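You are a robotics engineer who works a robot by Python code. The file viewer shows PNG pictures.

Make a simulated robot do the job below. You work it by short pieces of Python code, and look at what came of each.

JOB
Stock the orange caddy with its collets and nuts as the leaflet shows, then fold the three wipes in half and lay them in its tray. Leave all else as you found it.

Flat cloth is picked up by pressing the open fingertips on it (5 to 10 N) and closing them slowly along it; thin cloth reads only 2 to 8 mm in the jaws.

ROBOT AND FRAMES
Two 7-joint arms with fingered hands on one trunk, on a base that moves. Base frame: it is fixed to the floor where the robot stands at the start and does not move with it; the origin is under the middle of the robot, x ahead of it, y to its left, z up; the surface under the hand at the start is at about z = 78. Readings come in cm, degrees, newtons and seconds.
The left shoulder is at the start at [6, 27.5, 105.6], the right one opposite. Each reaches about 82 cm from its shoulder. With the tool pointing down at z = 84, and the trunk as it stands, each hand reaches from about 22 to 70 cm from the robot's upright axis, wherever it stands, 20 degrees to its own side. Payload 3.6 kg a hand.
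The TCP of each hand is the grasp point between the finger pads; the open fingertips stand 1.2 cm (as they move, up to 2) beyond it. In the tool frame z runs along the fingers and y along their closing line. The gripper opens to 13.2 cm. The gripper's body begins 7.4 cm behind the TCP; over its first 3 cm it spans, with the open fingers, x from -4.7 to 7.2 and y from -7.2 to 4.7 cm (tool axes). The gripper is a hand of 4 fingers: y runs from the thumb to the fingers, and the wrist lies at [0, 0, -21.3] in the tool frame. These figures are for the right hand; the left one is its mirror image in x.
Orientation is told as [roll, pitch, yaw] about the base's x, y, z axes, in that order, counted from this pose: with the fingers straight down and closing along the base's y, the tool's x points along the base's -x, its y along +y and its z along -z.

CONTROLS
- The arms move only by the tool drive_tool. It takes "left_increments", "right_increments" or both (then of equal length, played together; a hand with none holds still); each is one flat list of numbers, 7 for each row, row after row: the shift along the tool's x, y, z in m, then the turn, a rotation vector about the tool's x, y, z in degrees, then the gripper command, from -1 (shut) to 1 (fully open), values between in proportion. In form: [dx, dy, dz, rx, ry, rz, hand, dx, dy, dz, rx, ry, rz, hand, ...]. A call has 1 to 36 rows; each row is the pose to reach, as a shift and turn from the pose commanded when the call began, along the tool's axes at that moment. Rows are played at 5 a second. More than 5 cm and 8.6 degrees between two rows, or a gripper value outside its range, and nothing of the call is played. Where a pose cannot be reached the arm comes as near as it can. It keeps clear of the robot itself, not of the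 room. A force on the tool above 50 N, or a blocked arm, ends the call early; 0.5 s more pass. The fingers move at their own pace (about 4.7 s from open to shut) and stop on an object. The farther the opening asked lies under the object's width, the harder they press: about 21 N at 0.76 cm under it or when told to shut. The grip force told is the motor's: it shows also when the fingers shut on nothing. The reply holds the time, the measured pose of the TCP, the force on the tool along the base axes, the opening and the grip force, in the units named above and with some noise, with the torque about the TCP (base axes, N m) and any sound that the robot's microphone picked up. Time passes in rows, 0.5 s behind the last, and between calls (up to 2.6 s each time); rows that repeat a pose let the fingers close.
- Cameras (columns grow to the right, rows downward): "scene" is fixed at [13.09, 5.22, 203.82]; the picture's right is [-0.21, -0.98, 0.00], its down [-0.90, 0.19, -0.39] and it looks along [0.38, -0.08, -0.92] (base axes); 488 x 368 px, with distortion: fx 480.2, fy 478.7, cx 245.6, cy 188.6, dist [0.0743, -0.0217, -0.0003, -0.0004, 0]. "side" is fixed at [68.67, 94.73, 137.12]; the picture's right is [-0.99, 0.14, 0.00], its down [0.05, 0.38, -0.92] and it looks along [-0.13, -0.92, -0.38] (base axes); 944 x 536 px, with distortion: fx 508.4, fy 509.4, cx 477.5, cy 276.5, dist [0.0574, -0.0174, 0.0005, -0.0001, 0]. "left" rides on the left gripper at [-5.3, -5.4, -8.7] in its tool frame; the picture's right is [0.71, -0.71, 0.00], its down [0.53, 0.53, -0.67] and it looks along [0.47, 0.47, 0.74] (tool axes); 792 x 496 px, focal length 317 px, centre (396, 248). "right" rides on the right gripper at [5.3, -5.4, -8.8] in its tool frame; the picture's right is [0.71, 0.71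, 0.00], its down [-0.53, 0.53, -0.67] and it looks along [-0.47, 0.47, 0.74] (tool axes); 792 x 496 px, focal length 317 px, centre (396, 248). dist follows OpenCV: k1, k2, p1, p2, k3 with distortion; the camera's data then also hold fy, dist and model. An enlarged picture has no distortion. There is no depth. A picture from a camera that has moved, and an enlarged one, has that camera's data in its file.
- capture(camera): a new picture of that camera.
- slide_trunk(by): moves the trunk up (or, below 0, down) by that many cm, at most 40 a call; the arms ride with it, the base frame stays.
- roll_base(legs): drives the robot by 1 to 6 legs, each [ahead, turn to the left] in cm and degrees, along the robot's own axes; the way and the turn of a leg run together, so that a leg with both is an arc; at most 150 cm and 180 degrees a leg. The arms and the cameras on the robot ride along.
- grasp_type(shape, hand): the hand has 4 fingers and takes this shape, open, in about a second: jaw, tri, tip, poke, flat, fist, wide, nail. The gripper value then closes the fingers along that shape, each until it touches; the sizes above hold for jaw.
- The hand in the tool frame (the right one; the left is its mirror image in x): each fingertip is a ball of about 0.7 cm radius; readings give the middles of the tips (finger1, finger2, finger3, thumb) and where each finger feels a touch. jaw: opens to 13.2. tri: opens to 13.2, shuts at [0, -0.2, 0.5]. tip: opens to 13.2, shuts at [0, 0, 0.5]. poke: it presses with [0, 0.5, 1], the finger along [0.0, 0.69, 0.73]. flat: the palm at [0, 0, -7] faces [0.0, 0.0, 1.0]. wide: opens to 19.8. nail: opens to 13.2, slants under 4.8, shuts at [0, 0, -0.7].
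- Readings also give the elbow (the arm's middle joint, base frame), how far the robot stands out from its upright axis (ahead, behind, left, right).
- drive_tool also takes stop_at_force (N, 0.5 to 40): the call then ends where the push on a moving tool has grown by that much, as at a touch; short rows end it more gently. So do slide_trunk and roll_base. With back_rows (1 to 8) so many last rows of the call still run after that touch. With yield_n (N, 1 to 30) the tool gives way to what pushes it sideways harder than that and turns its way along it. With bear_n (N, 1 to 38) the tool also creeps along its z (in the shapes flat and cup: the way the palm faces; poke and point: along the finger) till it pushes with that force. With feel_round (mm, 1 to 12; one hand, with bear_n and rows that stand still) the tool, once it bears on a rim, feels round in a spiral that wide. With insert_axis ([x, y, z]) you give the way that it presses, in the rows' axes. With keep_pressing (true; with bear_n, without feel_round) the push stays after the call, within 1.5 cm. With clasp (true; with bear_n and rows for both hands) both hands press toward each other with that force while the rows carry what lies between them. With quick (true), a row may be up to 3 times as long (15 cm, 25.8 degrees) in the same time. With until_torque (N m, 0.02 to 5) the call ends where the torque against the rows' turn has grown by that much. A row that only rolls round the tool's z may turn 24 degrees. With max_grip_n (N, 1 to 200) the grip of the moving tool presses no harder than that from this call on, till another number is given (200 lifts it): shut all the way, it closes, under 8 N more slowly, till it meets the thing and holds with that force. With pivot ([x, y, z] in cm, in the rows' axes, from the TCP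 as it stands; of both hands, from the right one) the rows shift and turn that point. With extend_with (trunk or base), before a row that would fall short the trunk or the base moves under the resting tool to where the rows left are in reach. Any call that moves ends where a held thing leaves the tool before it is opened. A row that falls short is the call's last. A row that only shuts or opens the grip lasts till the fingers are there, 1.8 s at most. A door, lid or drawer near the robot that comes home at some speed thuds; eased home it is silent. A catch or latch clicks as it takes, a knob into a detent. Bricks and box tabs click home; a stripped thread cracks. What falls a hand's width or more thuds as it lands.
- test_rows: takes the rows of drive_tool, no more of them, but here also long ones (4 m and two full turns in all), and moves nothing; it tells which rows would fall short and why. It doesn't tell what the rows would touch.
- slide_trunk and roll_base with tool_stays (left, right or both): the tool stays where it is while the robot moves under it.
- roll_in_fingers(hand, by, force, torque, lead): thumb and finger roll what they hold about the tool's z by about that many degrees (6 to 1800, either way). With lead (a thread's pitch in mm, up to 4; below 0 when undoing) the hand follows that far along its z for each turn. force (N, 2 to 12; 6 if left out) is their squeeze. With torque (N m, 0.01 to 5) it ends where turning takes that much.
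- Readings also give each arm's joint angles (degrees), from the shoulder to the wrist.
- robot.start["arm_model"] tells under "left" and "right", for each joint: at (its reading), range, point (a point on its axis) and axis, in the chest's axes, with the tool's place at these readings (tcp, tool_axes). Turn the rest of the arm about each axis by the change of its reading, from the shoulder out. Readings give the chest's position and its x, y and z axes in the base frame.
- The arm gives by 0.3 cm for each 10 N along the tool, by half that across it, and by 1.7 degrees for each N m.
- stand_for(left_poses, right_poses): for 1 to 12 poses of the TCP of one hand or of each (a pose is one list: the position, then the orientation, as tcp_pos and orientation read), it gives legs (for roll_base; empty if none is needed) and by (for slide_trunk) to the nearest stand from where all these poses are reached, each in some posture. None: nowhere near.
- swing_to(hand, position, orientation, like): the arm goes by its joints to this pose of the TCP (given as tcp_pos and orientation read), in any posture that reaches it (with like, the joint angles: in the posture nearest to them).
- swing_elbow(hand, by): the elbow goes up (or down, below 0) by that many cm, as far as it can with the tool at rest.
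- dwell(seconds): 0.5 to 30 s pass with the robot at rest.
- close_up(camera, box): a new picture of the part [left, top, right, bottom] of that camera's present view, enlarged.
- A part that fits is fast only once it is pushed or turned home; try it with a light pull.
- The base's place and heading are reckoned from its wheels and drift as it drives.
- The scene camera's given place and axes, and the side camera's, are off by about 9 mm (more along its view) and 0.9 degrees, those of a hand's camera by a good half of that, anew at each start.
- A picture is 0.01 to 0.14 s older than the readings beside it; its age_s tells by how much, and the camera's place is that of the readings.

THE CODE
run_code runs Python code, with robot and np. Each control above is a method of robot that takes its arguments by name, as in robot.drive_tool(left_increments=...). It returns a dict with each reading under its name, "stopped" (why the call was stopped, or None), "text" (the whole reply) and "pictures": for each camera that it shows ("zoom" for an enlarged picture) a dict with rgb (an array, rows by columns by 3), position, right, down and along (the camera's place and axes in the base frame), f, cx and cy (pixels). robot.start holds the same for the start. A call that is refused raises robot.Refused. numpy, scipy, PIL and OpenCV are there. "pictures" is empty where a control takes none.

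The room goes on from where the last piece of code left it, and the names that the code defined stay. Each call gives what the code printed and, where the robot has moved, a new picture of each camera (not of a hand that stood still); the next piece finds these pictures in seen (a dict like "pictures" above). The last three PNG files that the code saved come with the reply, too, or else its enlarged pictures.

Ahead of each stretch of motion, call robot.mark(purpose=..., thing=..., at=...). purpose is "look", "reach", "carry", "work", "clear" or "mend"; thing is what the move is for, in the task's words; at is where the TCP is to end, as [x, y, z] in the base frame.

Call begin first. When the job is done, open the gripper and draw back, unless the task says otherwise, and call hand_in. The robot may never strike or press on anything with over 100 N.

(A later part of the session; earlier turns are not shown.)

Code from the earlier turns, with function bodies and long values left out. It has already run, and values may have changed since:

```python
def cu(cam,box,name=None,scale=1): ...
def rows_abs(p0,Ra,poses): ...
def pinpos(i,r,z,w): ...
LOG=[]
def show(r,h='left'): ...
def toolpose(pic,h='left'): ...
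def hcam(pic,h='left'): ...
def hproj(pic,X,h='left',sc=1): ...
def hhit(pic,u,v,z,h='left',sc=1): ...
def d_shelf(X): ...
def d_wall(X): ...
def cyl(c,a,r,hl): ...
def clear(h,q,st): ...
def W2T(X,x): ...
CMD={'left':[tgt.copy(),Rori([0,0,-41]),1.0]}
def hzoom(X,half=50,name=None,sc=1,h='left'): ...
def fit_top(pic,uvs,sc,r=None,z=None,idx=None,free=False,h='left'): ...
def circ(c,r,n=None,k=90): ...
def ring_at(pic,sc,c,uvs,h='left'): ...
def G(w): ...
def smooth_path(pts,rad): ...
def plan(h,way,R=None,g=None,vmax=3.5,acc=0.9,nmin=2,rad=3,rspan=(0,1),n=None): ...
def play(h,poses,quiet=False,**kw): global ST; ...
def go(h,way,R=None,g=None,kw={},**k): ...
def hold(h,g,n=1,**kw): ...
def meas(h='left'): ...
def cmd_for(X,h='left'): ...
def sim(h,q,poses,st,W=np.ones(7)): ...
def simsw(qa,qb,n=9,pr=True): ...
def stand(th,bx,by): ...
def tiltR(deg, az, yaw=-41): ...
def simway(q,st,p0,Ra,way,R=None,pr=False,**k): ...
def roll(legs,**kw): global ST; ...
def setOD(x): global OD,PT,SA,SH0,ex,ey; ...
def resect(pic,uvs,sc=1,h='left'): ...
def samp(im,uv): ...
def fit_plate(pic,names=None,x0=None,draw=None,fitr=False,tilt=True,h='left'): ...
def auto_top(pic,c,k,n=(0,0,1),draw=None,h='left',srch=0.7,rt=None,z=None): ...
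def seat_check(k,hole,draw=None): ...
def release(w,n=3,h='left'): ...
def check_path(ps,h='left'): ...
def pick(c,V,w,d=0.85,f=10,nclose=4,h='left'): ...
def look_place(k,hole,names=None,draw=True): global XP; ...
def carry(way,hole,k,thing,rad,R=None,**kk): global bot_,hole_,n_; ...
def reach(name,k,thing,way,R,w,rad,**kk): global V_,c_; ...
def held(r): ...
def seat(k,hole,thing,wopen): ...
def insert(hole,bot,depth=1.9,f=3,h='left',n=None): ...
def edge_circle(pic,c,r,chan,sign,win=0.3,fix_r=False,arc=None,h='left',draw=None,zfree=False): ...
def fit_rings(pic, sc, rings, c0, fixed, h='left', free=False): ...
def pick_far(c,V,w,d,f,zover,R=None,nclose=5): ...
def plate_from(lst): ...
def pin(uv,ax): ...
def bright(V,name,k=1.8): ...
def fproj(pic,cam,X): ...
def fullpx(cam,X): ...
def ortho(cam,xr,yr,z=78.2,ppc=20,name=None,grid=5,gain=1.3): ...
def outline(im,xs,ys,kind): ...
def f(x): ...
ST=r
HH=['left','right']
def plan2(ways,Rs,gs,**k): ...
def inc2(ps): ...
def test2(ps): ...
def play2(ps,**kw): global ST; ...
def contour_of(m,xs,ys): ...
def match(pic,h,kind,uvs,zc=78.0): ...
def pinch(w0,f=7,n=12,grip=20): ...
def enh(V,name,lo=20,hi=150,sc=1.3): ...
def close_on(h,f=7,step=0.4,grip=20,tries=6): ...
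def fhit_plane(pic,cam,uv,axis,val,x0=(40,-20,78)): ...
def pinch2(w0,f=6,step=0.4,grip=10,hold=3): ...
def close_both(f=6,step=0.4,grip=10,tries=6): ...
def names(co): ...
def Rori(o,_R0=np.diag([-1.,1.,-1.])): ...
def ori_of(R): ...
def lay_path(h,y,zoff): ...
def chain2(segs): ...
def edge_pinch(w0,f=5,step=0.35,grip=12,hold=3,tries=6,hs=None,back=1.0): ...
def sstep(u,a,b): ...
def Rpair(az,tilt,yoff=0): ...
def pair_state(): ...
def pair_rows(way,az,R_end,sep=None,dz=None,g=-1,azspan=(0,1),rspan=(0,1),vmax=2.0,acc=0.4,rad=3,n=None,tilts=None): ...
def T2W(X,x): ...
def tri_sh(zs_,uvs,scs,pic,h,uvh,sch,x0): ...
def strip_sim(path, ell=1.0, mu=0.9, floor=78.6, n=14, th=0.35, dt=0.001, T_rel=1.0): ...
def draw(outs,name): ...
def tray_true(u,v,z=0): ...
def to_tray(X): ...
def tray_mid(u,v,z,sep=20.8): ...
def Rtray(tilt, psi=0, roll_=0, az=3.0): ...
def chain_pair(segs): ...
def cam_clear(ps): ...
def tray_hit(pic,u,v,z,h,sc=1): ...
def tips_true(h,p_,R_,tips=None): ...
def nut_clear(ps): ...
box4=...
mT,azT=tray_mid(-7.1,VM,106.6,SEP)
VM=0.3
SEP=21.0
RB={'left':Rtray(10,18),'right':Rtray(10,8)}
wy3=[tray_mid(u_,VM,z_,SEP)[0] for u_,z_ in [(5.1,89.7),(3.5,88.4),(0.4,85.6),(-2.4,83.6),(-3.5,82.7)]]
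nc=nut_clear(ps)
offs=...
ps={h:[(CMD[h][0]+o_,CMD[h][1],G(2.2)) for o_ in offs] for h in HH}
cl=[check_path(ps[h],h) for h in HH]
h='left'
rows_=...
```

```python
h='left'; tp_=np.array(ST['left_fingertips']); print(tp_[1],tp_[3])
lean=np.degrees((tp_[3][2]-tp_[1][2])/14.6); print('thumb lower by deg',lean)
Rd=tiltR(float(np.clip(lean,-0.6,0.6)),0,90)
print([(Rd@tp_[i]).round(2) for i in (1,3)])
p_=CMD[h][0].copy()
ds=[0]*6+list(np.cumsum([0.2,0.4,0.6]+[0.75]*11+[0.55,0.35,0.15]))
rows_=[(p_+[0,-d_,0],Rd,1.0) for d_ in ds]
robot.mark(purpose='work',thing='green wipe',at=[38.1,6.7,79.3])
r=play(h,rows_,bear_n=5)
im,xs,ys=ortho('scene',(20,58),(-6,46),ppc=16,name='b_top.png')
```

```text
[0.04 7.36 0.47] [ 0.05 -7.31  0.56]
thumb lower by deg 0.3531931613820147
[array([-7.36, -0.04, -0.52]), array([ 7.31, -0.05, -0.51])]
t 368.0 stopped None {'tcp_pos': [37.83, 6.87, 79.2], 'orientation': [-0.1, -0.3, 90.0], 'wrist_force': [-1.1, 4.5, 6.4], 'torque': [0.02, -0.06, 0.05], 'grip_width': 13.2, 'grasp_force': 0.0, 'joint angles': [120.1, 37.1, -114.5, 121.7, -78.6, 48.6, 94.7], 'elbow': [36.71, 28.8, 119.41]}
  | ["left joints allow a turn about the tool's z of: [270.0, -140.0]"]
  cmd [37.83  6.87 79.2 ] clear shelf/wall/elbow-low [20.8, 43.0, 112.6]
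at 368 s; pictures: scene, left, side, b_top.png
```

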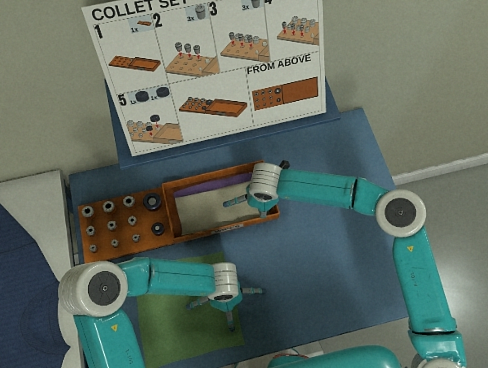

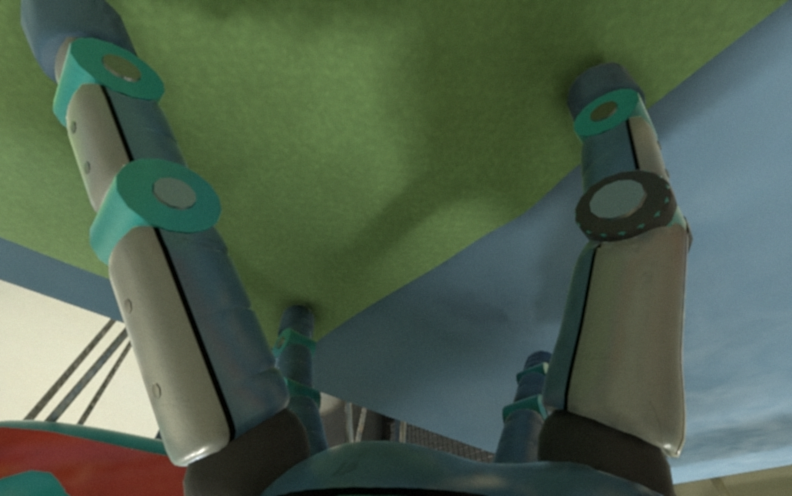

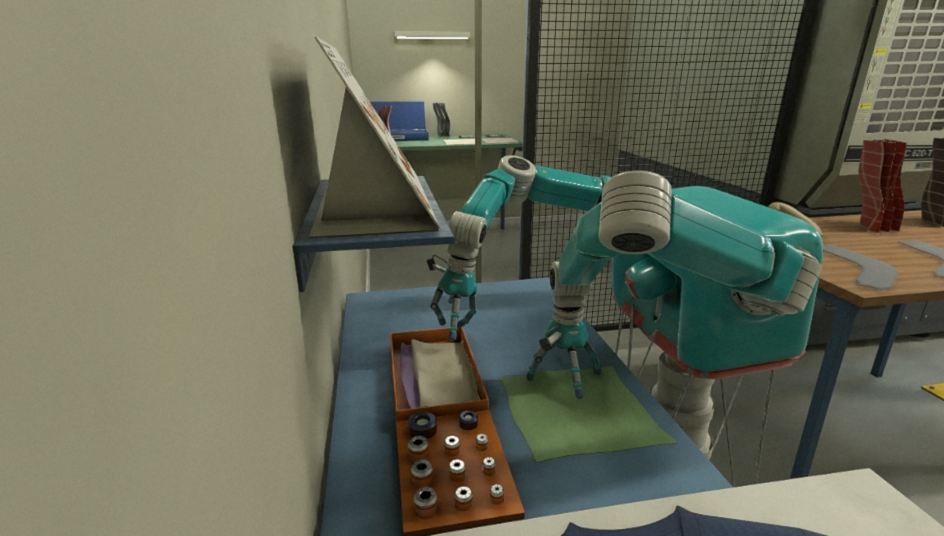

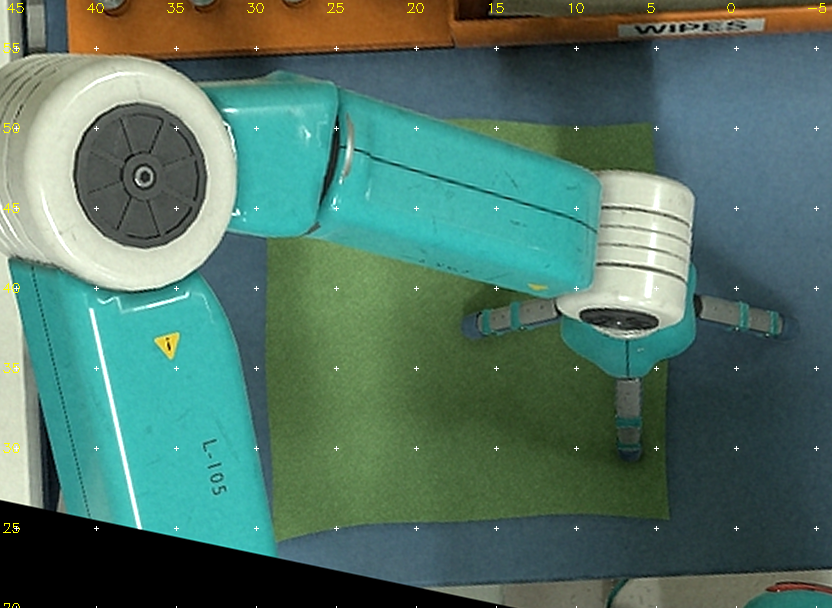

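```python
im,xs,ys=ortho('side',(42,56),(0,34),z=78.22,ppc=28,name='b_top.png',gain=1.5)
m=outline(im,xs,ys,'g'); jj=np.where(m.any(0))[0]
print([(float(round(ys[j],1)),float(round(xs[np.argmax(m[:,j])],2))) for j in jj[10::28]])
ii=np.where(m.any(1))[0]; print([(float(round(xs[i],1)),float(round(ys[np.argmax(m[i])],2)),float(round(ys[len(ys)-1-np.argmax(m[i,::-1])],2))) for i in ii[10:200:20]])
im2,xs2,ys2=ortho('scene',(42,56),(0,16),z=78.22,ppc=28); m=outline(im2,xs2,ys2,'g'); jj=np.where(m.any(0))[0]
print([(float(round(ys2[j],1)),float(round(xs2[np.argmax(m[:,j])],2))) for j in jj[10::28]])
ii=np.where(m.any(1))[0]; print([(float(round(xs2[i],1)),float(round(ys2[len(ys2)-1-np.argmax(m[i,::-1])],2))) for i in ii[10:100:20]])
```

```text
[(29.9, 49.29), (28.9, 49.36), (27.9, 49.39), (26.9, 49.46), (25.9, 49.57), (24.9, 49.68), (23.9, 49.79), (22.9, 49.96), (21.9, 50.11), (20.9, 50.29), (19.9, 50.43), (18.9, 50.54), (17.9, 50.61), (16.9, 50.61), (15.9, 50.57), (14.9, 50.5), (13.9, 50.39), (12.9, 50.32), (11.9, 50.21), (10.9, 50.18), (9.9, 50.14), (8.9, 50.14), (7.9, 50.21), (6.9, 50.25), (5.9, 50.36), (4.9, 46.14), (3.9, 43.82), (2.9, 43.21), (1.9, 43.29)]
[(50.2, 21.18, 5.29), (49.5, 26.5, 5.21), (48.8, 30.14, 5.18), (48.1, 30.04, 5.11), (47.4, 29.93, 5.04), (46.7, 29.79, 4.96), (46.0, 29.68, 4.86), (45.2, 29.61, 4.79), (44.5, 29.54, 6.89), (43.8, 29.46, 3.82)]
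[(15.6, 50.5), (14.6, 50.43), (13.6, 50.32), (12.6, 50.25), (11.6, 50.14), (10.6, 50.11), (9.6, 50.07), (8.6, 50.11), (7.6, 50.14), (6.6, 50.21), (5.6, 50.32)]
[(50.1, 5.25), (49.4, 5.21), (48.7, 5.18), (48.0, 5.14), (47.3, 5.04)]
at 368 s; pictures: b_top.png
```

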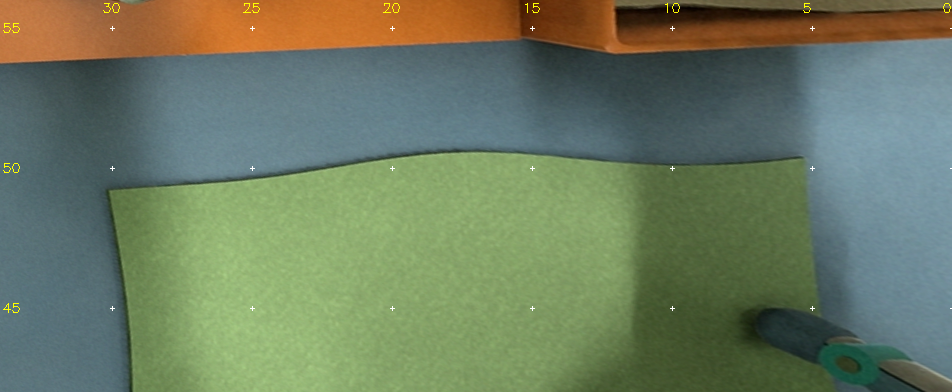

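```python
tg={'left':np.array([48.55,28.5,80.0]),'right':np.array([48.8,6.9,80.1])}
Rs={'left':Rori([0,0,94]),'right':Rori([0,0,94])}
pl=plan('left',[CMD['left'][0]+[0,0,3.0],np.array([48.3,28.0,82.4]),tg['left']],Rs['left'],G(4.1),vmax=2.0,acc=0.35,rad=1.5,n=22)
pl=[(p_,R_,1.0 if k<2 else g_) for k,(p_,R_,g_) in enumerate(pl)]
pr=plan('right',[np.array([49.3,5.5,85.6]),tg['right']],Rs['right'],G(4.1),vmax=2.0,acc=0.4,rad=2.0,n=17)
pr=[tuple(CMD['right'])]*5+pr
ps={'left':pl,'right':pr}
def hands_gap(ps):
    o=[]
    for (pa,Ra,_),(pb,Rb,_) in zip(ps['left'],ps['right']):
        t_=np.linspace(0,1,8)[:,None]; seg=lambda s_:(np.array([3.8*s_,0,-8])*(1-t_)+np.array([9.55*s_,0,-0.9])*t_)
        A_=np.vstack([pa+seg(s_)@Ra.T for s_ in (1,-1)]); B_=np.vstack([pb+seg(s_)@Rb.T for s_ in (1,-1)])
        o.append(np.linalg.norm(A_[:,None]-B_[None],axis=2).min())
    return np.round(o,1)
print(hands_gap(ps))
if test2(ps) and hands_gap(ps).min()>2.2:
    robot.mark(purpose='reach',thing='green wipe',at=[48.55,28.5,79.8])
    r=play2(ps)
```

```text
[22.3 22.2 22.1 21.9 21.5 20.9 19.9 18.6 17.1 15.2 13.2 11.1  9.1  7.1  5.3  3.7  2.6  2.5  2.7  2.8  2.8  2.8]
  predicted: shelf 12.8 wall 30.1 q2max 68.0 q4min 107.0 end [ 112.   67. -122.  107.  -73.   56.   52.] [ 30.  45. 117.] rows 22
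  predicted: shelf 4.4 wall 24.0 q2max 30.0 q4min 65.0 end [105.   8. -92.  65. -75.  75.  73.] [ 40. -20. 108.] rows 22
['every row is in reach']
left {'tcp_pos': [48.56, 28.32, 79.83], 'orientation': [0.4, 0.0, 93.9], 'wrist_force': [0.1, 0.1, 0.2], 'grip_width': 4.05, 'grasp_force': 0.0, 'joint angles': [112.0, 67.5, -121.7, 107.6, -72.7, 56.0, 51.5], 'elbow': [30.18, 44.52, 116.79], 'touch': None}
right {'tcp_pos': [48.6, 6.78, 79.92], 'orientation': [0.0, -0.1, 93.9], 'wrist_force': [0.5, -0.4, 0.0], 'grip_width': 3.98, 'grasp_force': 0.1, 'joint angles': [105.4, 8.5, -91.3, 66.5, -75.3, 74.8, 74.0], 'elbow': [39.8, -20.0, 108.21], 'touch': None}
t 372.9 stopped None []
at 373 s; pictures: scene, right, left, side
```

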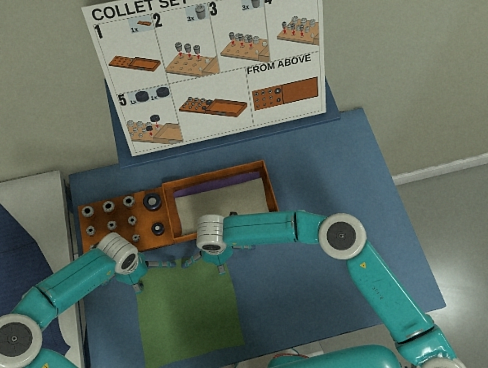

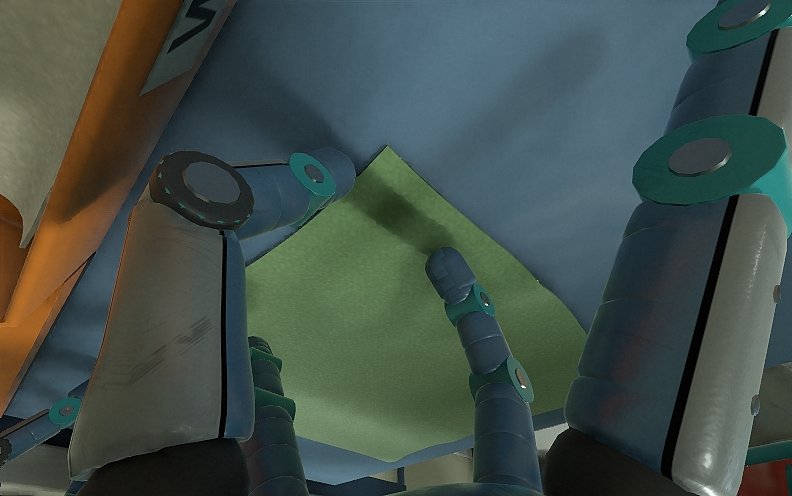

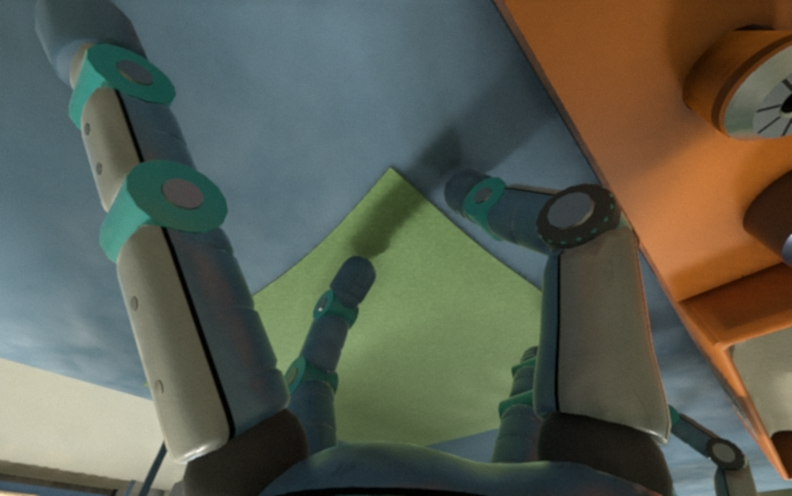

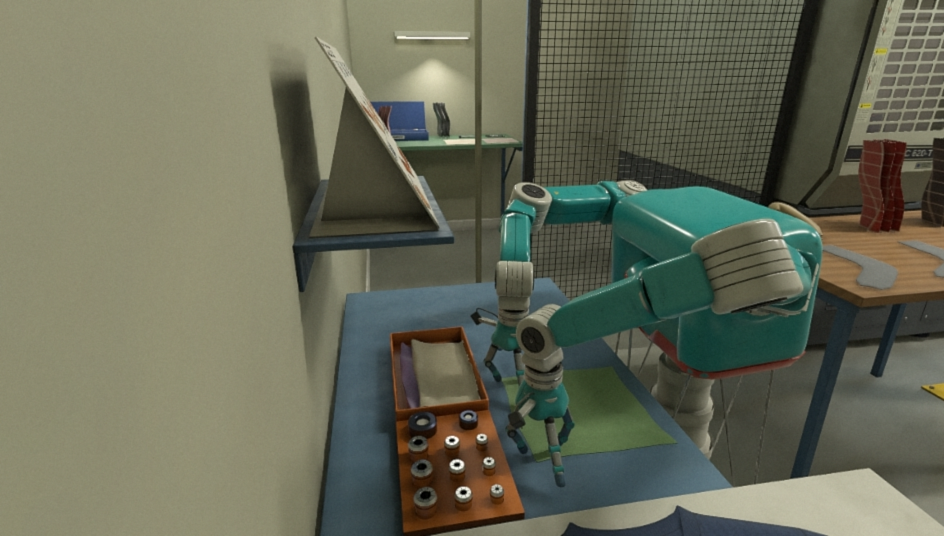

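```python
Rp=seen['right']; Lp=seen['left']
eR=np.array([hhit(Rp,*uv_,78.35,'right') for uv_ in [(387,145),(357,177),(300,228),(450,205)]])
eL=np.array([hhit(Lp,*uv_,78.3,'left') for uv_ in [(391,167),(430,201),(500,258),(340,225)]])
print(eR.round(2).tolist()); print(eL.round(2).tolist())
T_={h:[(meas(h)+CMD[h][1]@np.array(ST[h+'_fingertips'][i])).round(2) for i in (1,3)] for h in HH}; print(T_)
gapR=T_['right'][1][0]-eR[1,0]; gapL=T_['left'][1][0]-eL[1,0]; print(gapL,gapR)
if 0.55<gapR<1.4 and 0.55<gapL<1.4:
    robot.mark(purpose='work',thing='green wipe',at=[46.7,28.3,79.2])
    r=edge_pinch(4.1,hold=6)
    zl=cu('left',[310,150,490,290]); enh(zl,'b_left.png',5,200,1.3)
    zr=cu('right',[330,140,520,300]); enh(zr,'b_right.png',5,180,1.3)
```

```text
[[50.58, 5.44, 78.35], [50.4, 6.96, 78.35], [50.28, 10.19, 78.35], [47.4, 5.22, 78.35]]
[[49.64, 30.56, 78.3], [49.83, 28.55, 78.3], [50.37, 24.17, 78.3], [46.4, 29.99, 78.3]]
{'left': [array([45.87, 28.16, 79.3 ]), array([51.29, 28.52, 79.3 ])], 'right': [array([45.88,  6.62, 79.47]), array([51.28,  6.99, 79.34])]}
1.4630400156886765 0.8796319114215336
at 373 s; pictures: none, as the robot has not moved
```

```python
def edge_pinch(w0,f=5,step=0.35,grip=12,hold=3,tries=6,off=None):
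    import re
    P0={h:CMD[h][0]+(off or {}).get(h,0) for h in HH}; D={h:CMD[h][1][:,1].copy() for h in HH}; Rk_={h:CMD[h][1] for h in HH}
    ws=[w0]*hold+list(np.arange(w0-step,0,-step))+[0]*3
    for k in range(tries):
        ps_={h:[(np.r_[(P0[h]+D[h]*(w0-max(w,0.5))/2)[:2],CMD[h][0][2]],Rk_[h],G(w)) for w in ws] for h in HH}
        r_=play2(ps_,bear_n=f,max_grip_n=grip)
        for h in HH: print('   ',r_[h+'_fingertips'][1],r_[h+'_fingertips'][3])
        if not r_['stopped'] or 'held thing' not in r_['stopped']: break
        ws=ws[int(re.search(r'row (\d+)',r_['stopped']).group(1)):]
        if len(ws)<3: ws=[0]*3
    return r_
robot.mark(purpose='work',thing='green wipe',at=[46.5,28.2,79.2])
r=edge_pinch(4.1,hold=6,off={'left':np.array([-0.3,0,0])})
zl=cu('left',[310,150,490,290]); enh(zl,'b_left.png',5,200,1.3)
zr=cu('right',[330,140,520,300]); enh(zr,'b_right.png',5,180,1.3)
```

```text
left {'tcp_pos': [47.35, 28.27, 78.99], 'orientation': [0.3, 0.0, 93.9], 'wrist_force': [0.7, 0.2, 1.0], 'grip_width': 1.4, 'grasp_force': 11.9, 'joint angles': [111.6, 68.1, -122.4, 110.4, -75.0, 54.6, 54.0], 'elbow': [29.9, 44.8, 116.61], 'touch': None}
right {'tcp_pos': [47.69, 6.81, 79.05], 'orientation': [0.2, -0.1, 93.9], 'wrist_force': [0.4, -0.7, 0.1], 'grip_width': 1.57, 'grasp_force': 10.8, 'joint angles': [104.9, 8.6, -91.8, 68.6, -75.9, 73.7, 75.8], 'elbow': [39.89, -20.1, 107.91], 'touch': None}
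t 376.0 stopped stopped in row 13 (left hand): the held thing left the tool; the commanded pose is now the measured one ['stopped in row 13 (left hand): the held thing left the tool; the commanded pose is now the measured one']
    [-0.03, 0.37, -0.05] [0.09, -0.85, 0.09]
    [-0.06, 0.42, -0.11] [0.01, -0.6, 0.16]
left {'tcp_pos': [46.57, 28.28, 79.2], 'orientation': [0.0, 0.1, 93.8], 'wrist_force': [-1.7, 0.8, 5.3], 'grip_width': 0.29, 'grasp_force': 0.0, 'joint angles': [112.1, 69.3, -122.7, 112.4, -76.0, 54.4, 55.1], 'elbow': [29.5, 45.21, 116.8], 'touch': None}
right {'tcp_pos': [47.23, 6.81, 79.31], 'orientation': [0.0, -0.3, 93.9], 'wrist_force': [-1.3, -1.3, 4.5], 'grip_width': 0.53, 'grasp_force': 0.1, 'joint angles': [105.3, 9.0, -91.7, 70.0, -76.1, 73.4, 76.9], 'elbow': [39.89, -20.3, 108.2], 'touch': None}
t 377.4 stopped stopped in row 4 (left hand): the held thing left the tool; the commanded pose is now the measured one ['stopped in row 4 (left hand): the held thing left the tool; the commanded pose is now the measured one']
    [0.0, 0.42, 0.48] [-0.02, -0.76, 0.34]
    [-0.01, 0.52, 0.39] [0.02, -0.9, 0.46]
left {'tcp_pos': [46.44, 28.33, 79.26], 'orientation': [0.1, 0.1, 93.8], 'wrist_force': [-1.5, -0.8, 3.3], 'grip_width': 0.0, 'grasp_force': 12.1, 'joint angles': [112.2, 69.5, -122.7, 112.7, -76.0, 54.5, 55.1], 'elbow': [29.39, 45.29, 116.79], 'touch': None}
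right {'tcp_pos': [47.0, 6.78, 79.57], 'orientation': [0.0, -0.3, 93.9], 'wrist_force': [-1.6, -0.8, 4.2], 'grip_width': 0.0, 'grasp_force': 12.1, 'joint angles': [105.5, 9.3, -91.6, 70.7, -75.9, 73.5, 77.3], 'elbow': [40.0, -20.41, 108.4], 'touch': None}
t 378.5 stopped None []
    [-0.05, 0.05, 0.48] [-0.03, -0.69, 0.31]
    [-0.01, 0.02, 0.62] [0.08, -0.81, 0.47]
at 378 s; pictures: scene, right, left, side, b_left.png, b_right.png
```

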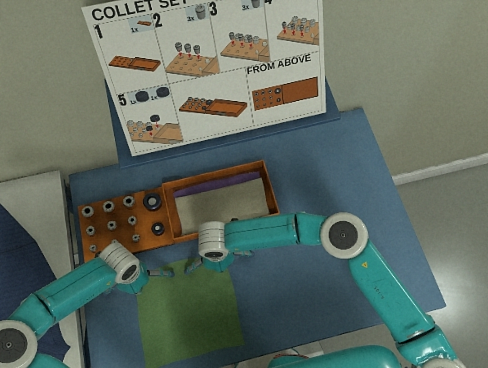

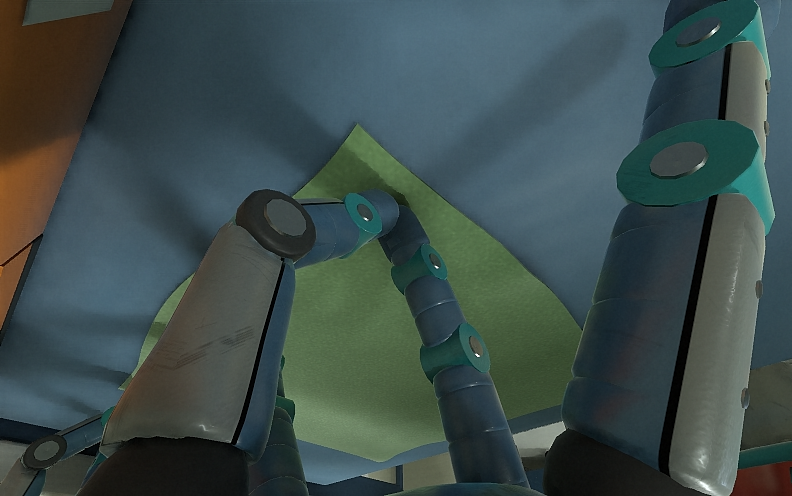

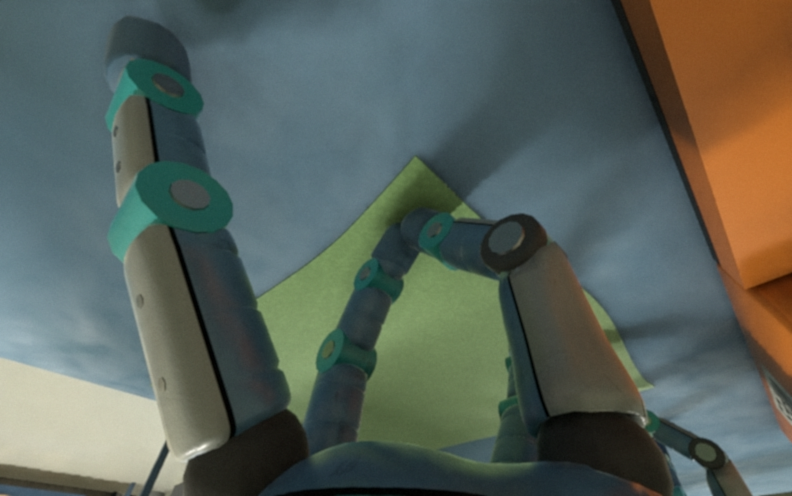

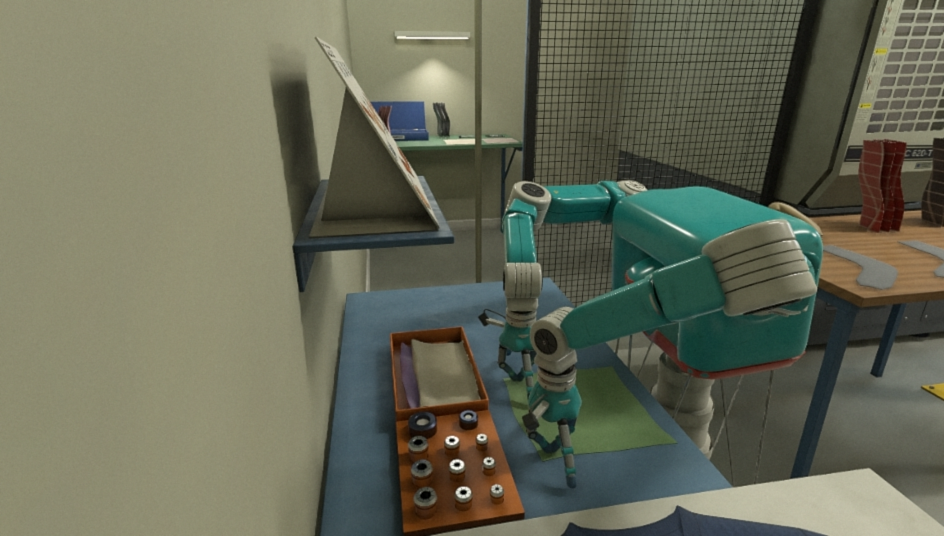

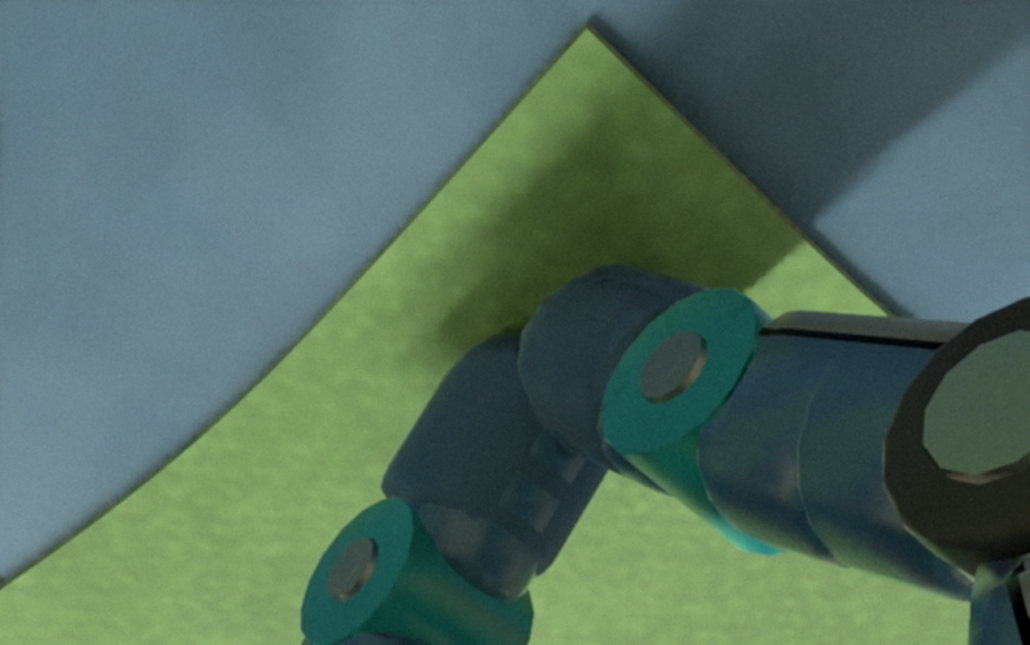

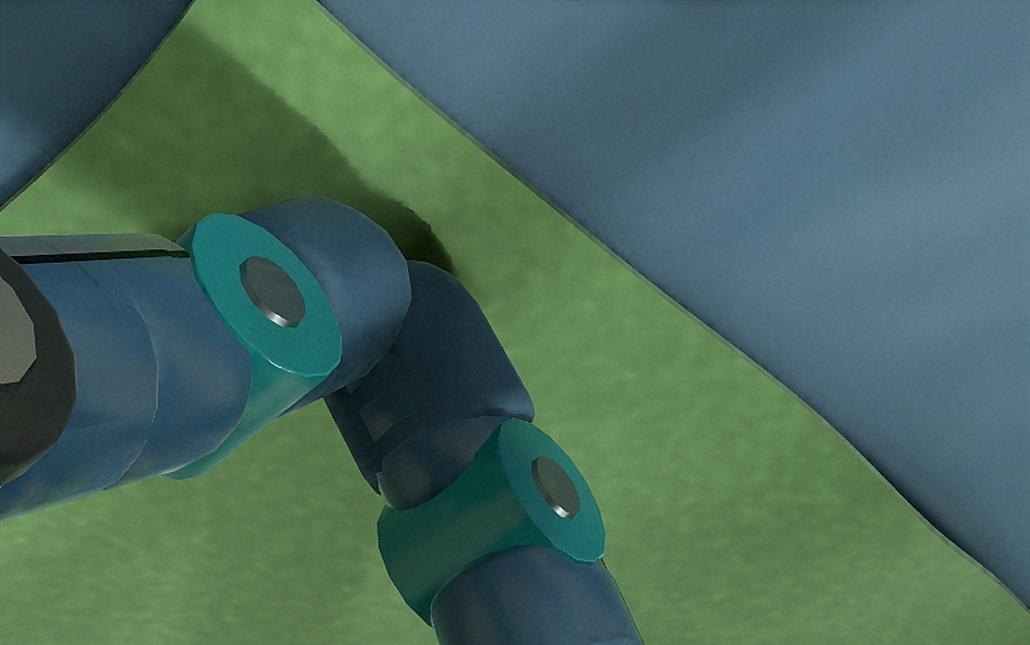

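```python
print(LOG[-3][:900])
Rp=seen['right']; Lp=seen['left']
eR=np.array([hhit(Rp,*uv_,78.35,'right') for uv_ in [(358,123),(330,160),(296,193),(450,203)]])
eL=np.array([hhit(Lp,*uv_,78.3,'left') for uv_ in [(416,157),(450,190),(480,217),(350,228)]])
print(eR.round(2).tolist()); print(eL.round(2).tolist())
```

```text
time_s: 376.0
left_tcp_pos: [47.35, 28.27, 78.99]
left_orientation: [0.3, 0.0, 93.9]
left_wrist_force: [0.7, 0.2, 1.0]
left_torque: [-0.01, 0.02, 0.01]
left_grip_width: 1.4
left_grasp_force: 11.9
left_shape: tip
left_fingertips: [[-9.17, 0.03, -0.42], [-0.03, 0.37, -0.05], [9.13, -0.06, -0.63], [0.09, -0.85, 0.09]]
left_joint angles: [111.6, 68.1, -122.4, 110.4, -75.0, 54.6, 54.0]
left_elbow: [29.9, 44.8, 116.61]
right_tcp_pos: [47.69, 6.81, 79.05]
right_orientation: [0.2, -0.1, 93.9]
right_wrist_force: [0.4, -0.7, 0.1]
right_torque: [0.09, 0.05, -0.02]
right_grip_width: 1.57
right_grasp_force: 10.8
right_shape: tip
right_fingertips: [[8.91, 0.05, -0.34], [-0.06, 0.42, -0.11], [-8.91, 0.01, -0.44], [0.01, -0.6, 0.16]]
right_joint angles: [104.9, 8.6, -91.8, 68.6, -75.9, 73.7, 75.8]
right_elbow: [39.89, -20.1, 107.91]
left joints allow a turn about the tool's z of: [230.0, -120.0]
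right j
[[50.14, 5.52, 78.35], [49.9, 7.0, 78.35], [49.85, 8.78, 78.35], [46.12, 5.08, 78.35]]
[[48.58, 30.46, 78.3], [48.7, 28.73, 78.3], [48.88, 27.04, 78.3], [44.86, 29.85, 78.3]]
at 378 s; pictures: none, as the robot has not moved
```

```python
tg={'left':np.array([47.0,28.45,80.0]),'right':np.array([48.3,6.85,80.1])}
Rs={'left':Rori([0,0,95]),'right':Rori([0,0,94])}
ps={}
for h in HH:
    p_=CMD[h][0].copy(); zs_=[79.9,80.4,80.7]+[80.8]*6+[80.6,80.3,tg[h][2]]
    ps[h]=[(np.r_[(p_+(tg[h]-p_)*sstep(k,1,9))[:2],z_],Rs[h],-1 if k<2 else G(4.1)) for k,z_ in enumerate(zs_)]
robot.mark(purpose='mend',thing='green wipe',at=[47.0,28.45,79.8])
r=play2(ps)
```

```text
left {'tcp_pos': [47.09, 28.54, 79.92], 'orientation': [0.2, 0.1, 94.8], 'wrist_force': [0.1, 0.1, 0.4], 'grip_width': 3.98, 'grasp_force': 0.1, 'joint angles': [112.4, 69.8, -121.8, 111.4, -74.8, 55.8, 54.5], 'elbow': [29.31, 45.3, 116.99], 'touch': None}
right {'tcp_pos': [48.4, 6.85, 79.88], 'orientation': [0.0, -0.2, 93.9], 'wrist_force': [0.1, -0.7, 0.0], 'grip_width': 4.06, 'grasp_force': 0.0, 'joint angles': [105.4, 8.6, -91.2, 67.0, -75.5, 74.6, 74.4], 'elbow': [39.9, -20.11, 108.21], 'touch': None}
t 381.8 stopped None []
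at 382 s; pictures: scene, right, left, side
```

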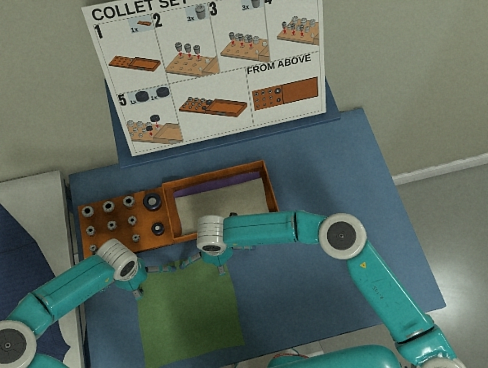

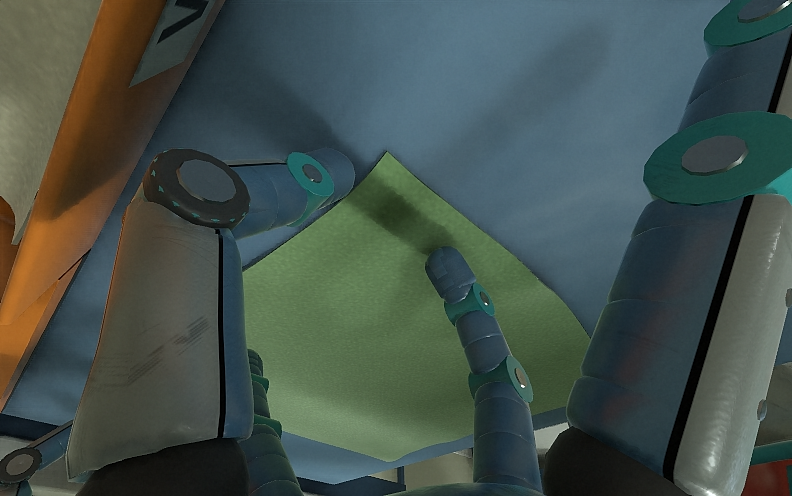

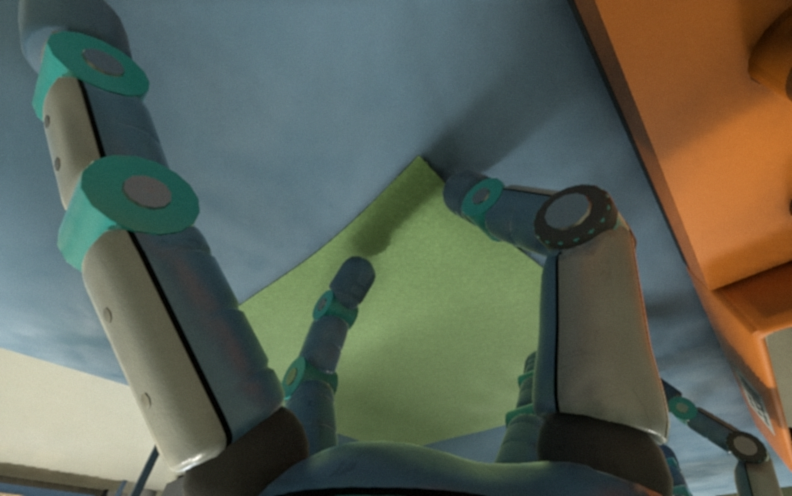

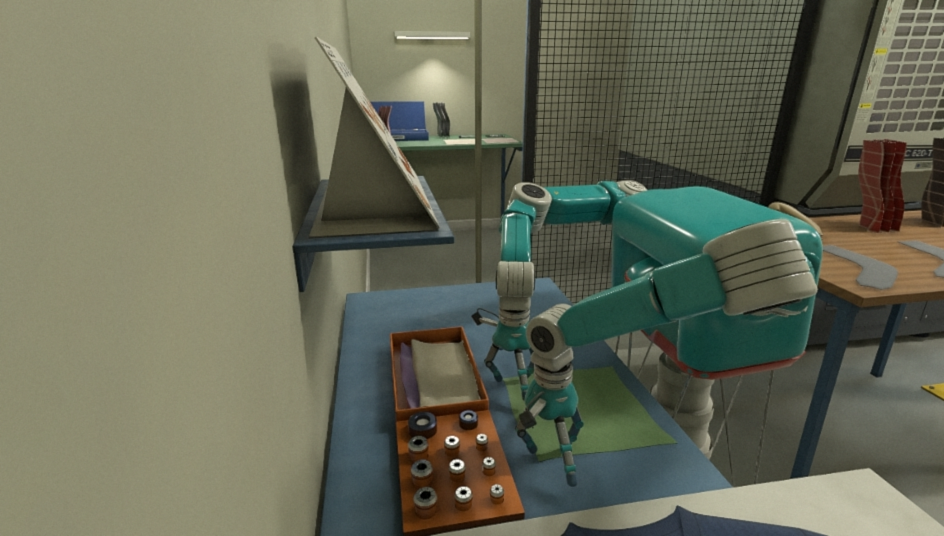

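```python
Rp=seen['right']; Lp=seen['left']
eR=np.array([hhit(Rp,*uv_,78.35,'right') for uv_ in [(387,151),(355,187)]])
eL=np.array([hhit(Lp,*uv_,78.3,'left') for uv_ in [(420,156),(443,181)]])
T_={h:[(meas(h)+CMD[h][1]@np.array(ST[h+'_fingertips'][i])).round(2) for i in (1,3)] for h in HH}
gapR=T_['right'][1][0]-eR[1,0]; gapL=T_['left'][1][0]-eL[1,0]; print(eR.round(2).tolist(),eL.round(2).tolist(),gapL,gapR)
off={'left':np.array([np.clip(1.0-gapL,-0.3,0.8),0,0]),'right':np.array([np.clip(1.0-gapR,-0.3,0.8),0,0])}
EP={h:CMD[h][0]+off[h] for h in HH}; ED={h:CMD[h][1][:,1].copy() for h in HH}
def ep_rows(ws,w0=4.1): return {h:[(np.r_[(EP[h]+ED[h]*(w0-max(w,0.5))/2)[:2],CMD[h][0][2]],CMD[h][1],G(w)) for w in ws] for h in HH}
robot.mark(purpose='work',thing='green wipe',at=[45.8,28.4,79.2])
r=play2(ep_rows([4.1]*7+[3.8,3.5,3.2,2.9,2.6,2.3,2.0]),bear_n=7,max_grip_n=6)
for h in HH: print(r[h+'_fingertips'],r[h+'_torque'])
zl=cu('left',[310,140,500,300]); enh(zl,'b_left.png',5,200,1.3)
zr=cu('right',[310,130,520,300]); enh(zr,'b_right.png',5,180,1.3)
```

```text
[[50.27, 5.61, 78.35], [50.02, 7.32, 78.35]] [[49.14, 30.41, 78.3], [49.2, 29.1, 78.3]] 0.6243484151403038 1.123844537969667
left {'tcp_pos': [46.65, 28.39, 79.03], 'orientation': [-0.4, 0.1, 94.7], 'wrist_force': [3.7, 0.2, 7.9], 'grip_width': 2.77, 'grasp_force': 6.3, 'joint angles': [111.5, 69.6, -122.2, 112.6, -77.1, 54.2, 56.5], 'elbow': [29.39, 45.4, 116.61], 'touch': [None, None, None, [-0.17, -1.68, 1.09]]}
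right {'tcp_pos': [47.23, 6.86, 79.11], 'orientation': [-0.1, -0.4, 93.9], 'wrist_force': [0.3, -0.6, 7.3], 'grip_width': 3.0, 'grasp_force': 5.7, 'joint angles': [105.0, 8.9, -91.8, 69.9, -76.3, 73.2, 76.9], 'elbow': [39.91, -20.3, 108.0], 'touch': [None, None, None, [-0.04, -1.53, 1.04]]}
t 385.1 stopped None []
[[-8.09, 0.02, 0.18], [-0.01, 1.45, 0.26], [7.73, 0.01, 0.35], [-0.01, -1.62, 0.3]] [0.03, -0.13, 0.01]
[[8.26, -0.03, 0.18], [0.0, 1.51, 0.21], [-8.28, -0.04, 0.0], [0.02, -1.62, 0.27]] [0.15, -0.01, -0.01]
at 386 s; pictures: scene, right, left, side, b_left.png, b_right.png
```

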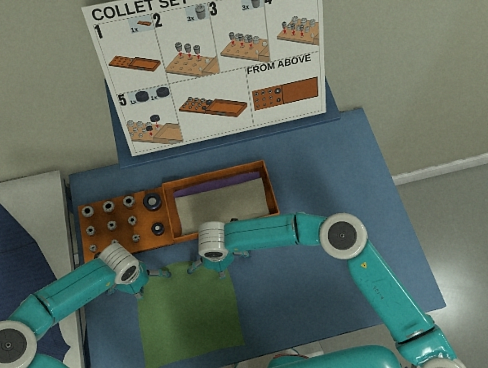

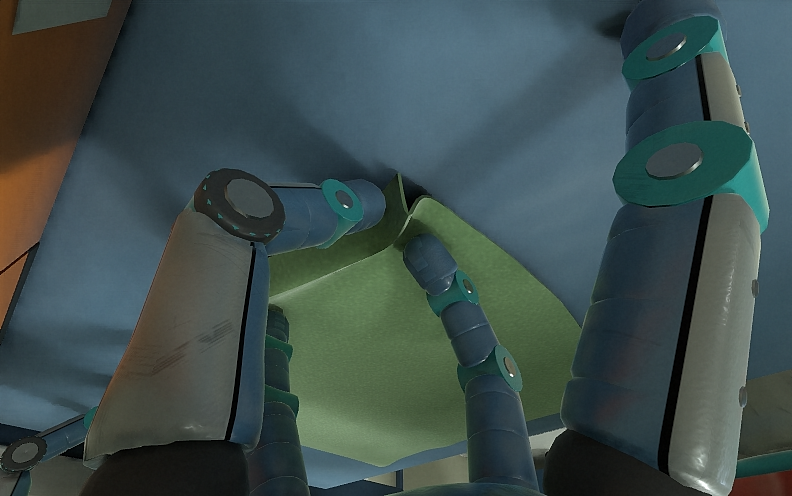

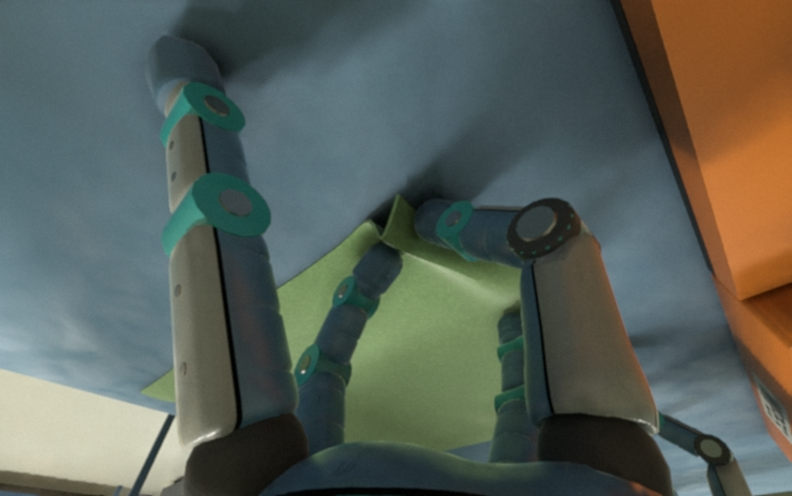

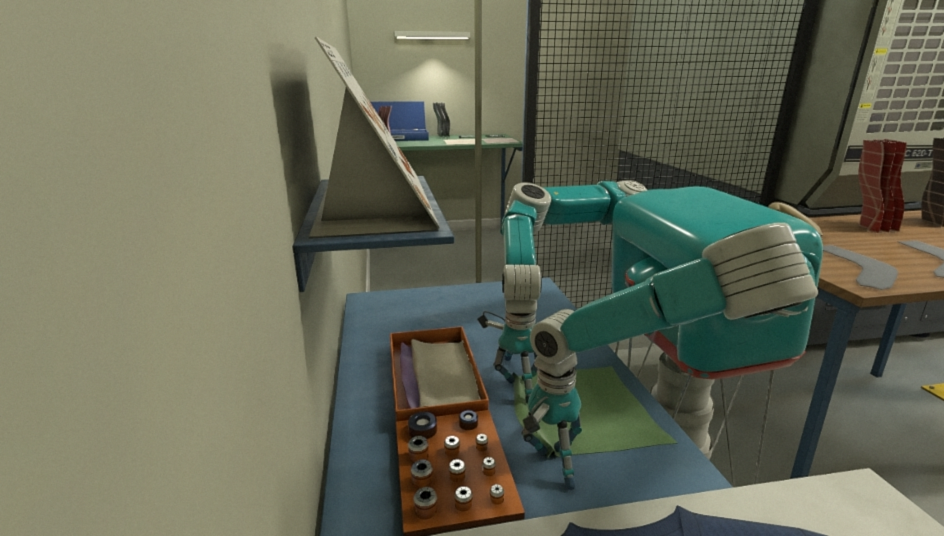

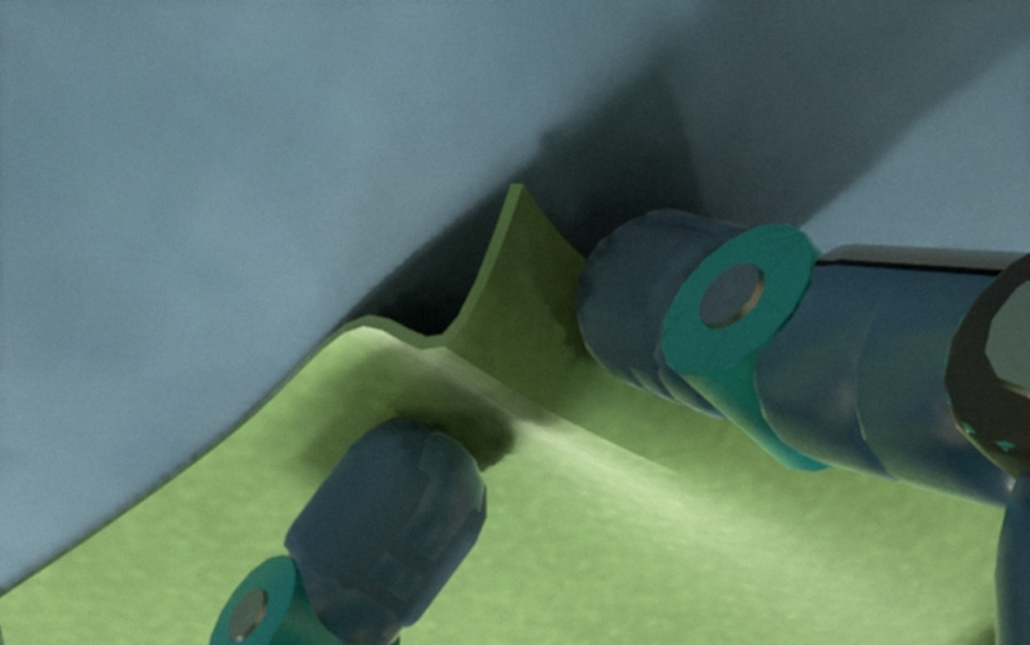

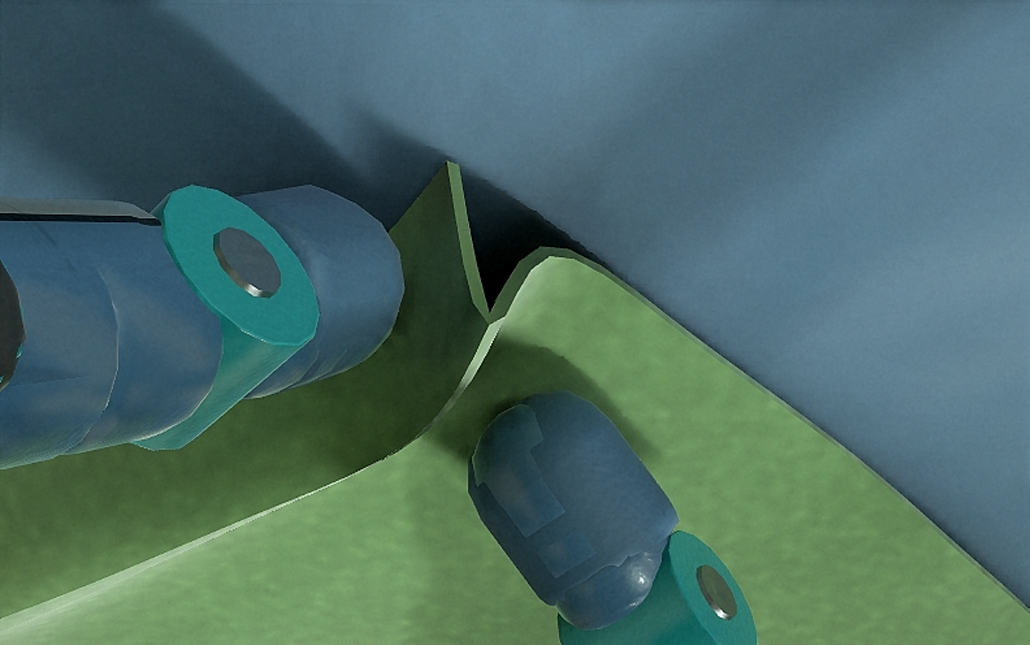

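```python
r=play2(ep_rows([1.7,1.4,1.1,0.8,0.5,0.2,0,0,0,0]),bear_n=6,max_grip_n=8)
for h in HH: print(r[h+'_fingertips'],r[h+'_torque'])
zl=cu('left',[310,150,490,290]); enh(zl,'b_left.png',5,200,1.3)
zr=cu('right',[330,140,520,300]); enh(zr,'b_right.png',5,180,1.3)
```

```text
left {'tcp_pos': [45.58, 28.26, 78.98], 'orientation': [-0.3, 0.3, 94.8], 'wrist_force': [3.2, 0.4, 6.9], 'grip_width': 1.19, 'grasp_force': 7.7, 'joint angles': [111.9, 70.7, -122.6, 115.2, -78.3, 54.0, 58.3], 'elbow': [28.91, 45.8, 116.7], 'touch': [None, None, None, [-0.19, -0.8, 0.91]]}
right {'tcp_pos': [46.59, 6.73, 79.13], 'orientation': [-0.3, -0.4, 93.8], 'wrist_force': [3.7, -0.5, 5.5], 'grip_width': 1.22, 'grasp_force': 7.6, 'joint angles': [105.4, 9.6, -91.9, 72.4, -76.7, 72.6, 78.9], 'elbow': [39.99, -20.6, 108.31], 'touch': [None, None, None, [-0.02, -0.85, 1.14]]}
t 387.8 stopped None []
[[-8.09, 0.02, 0.18], [-0.03, 0.6, 0.23], [7.65, -0.07, 0.51], [-0.04, -0.77, 0.3]] [-0.01, -0.03, 0.01]
[[7.71, 0.0, 0.43], [-0.03, 0.58, 0.25], [-7.66, -0.03, 0.3], [-0.03, -0.93, 0.3]] [0.17, 0.02, -0.04]
at 388 s; pictures: scene, right, left, side, b_left.png, b_right.png
```

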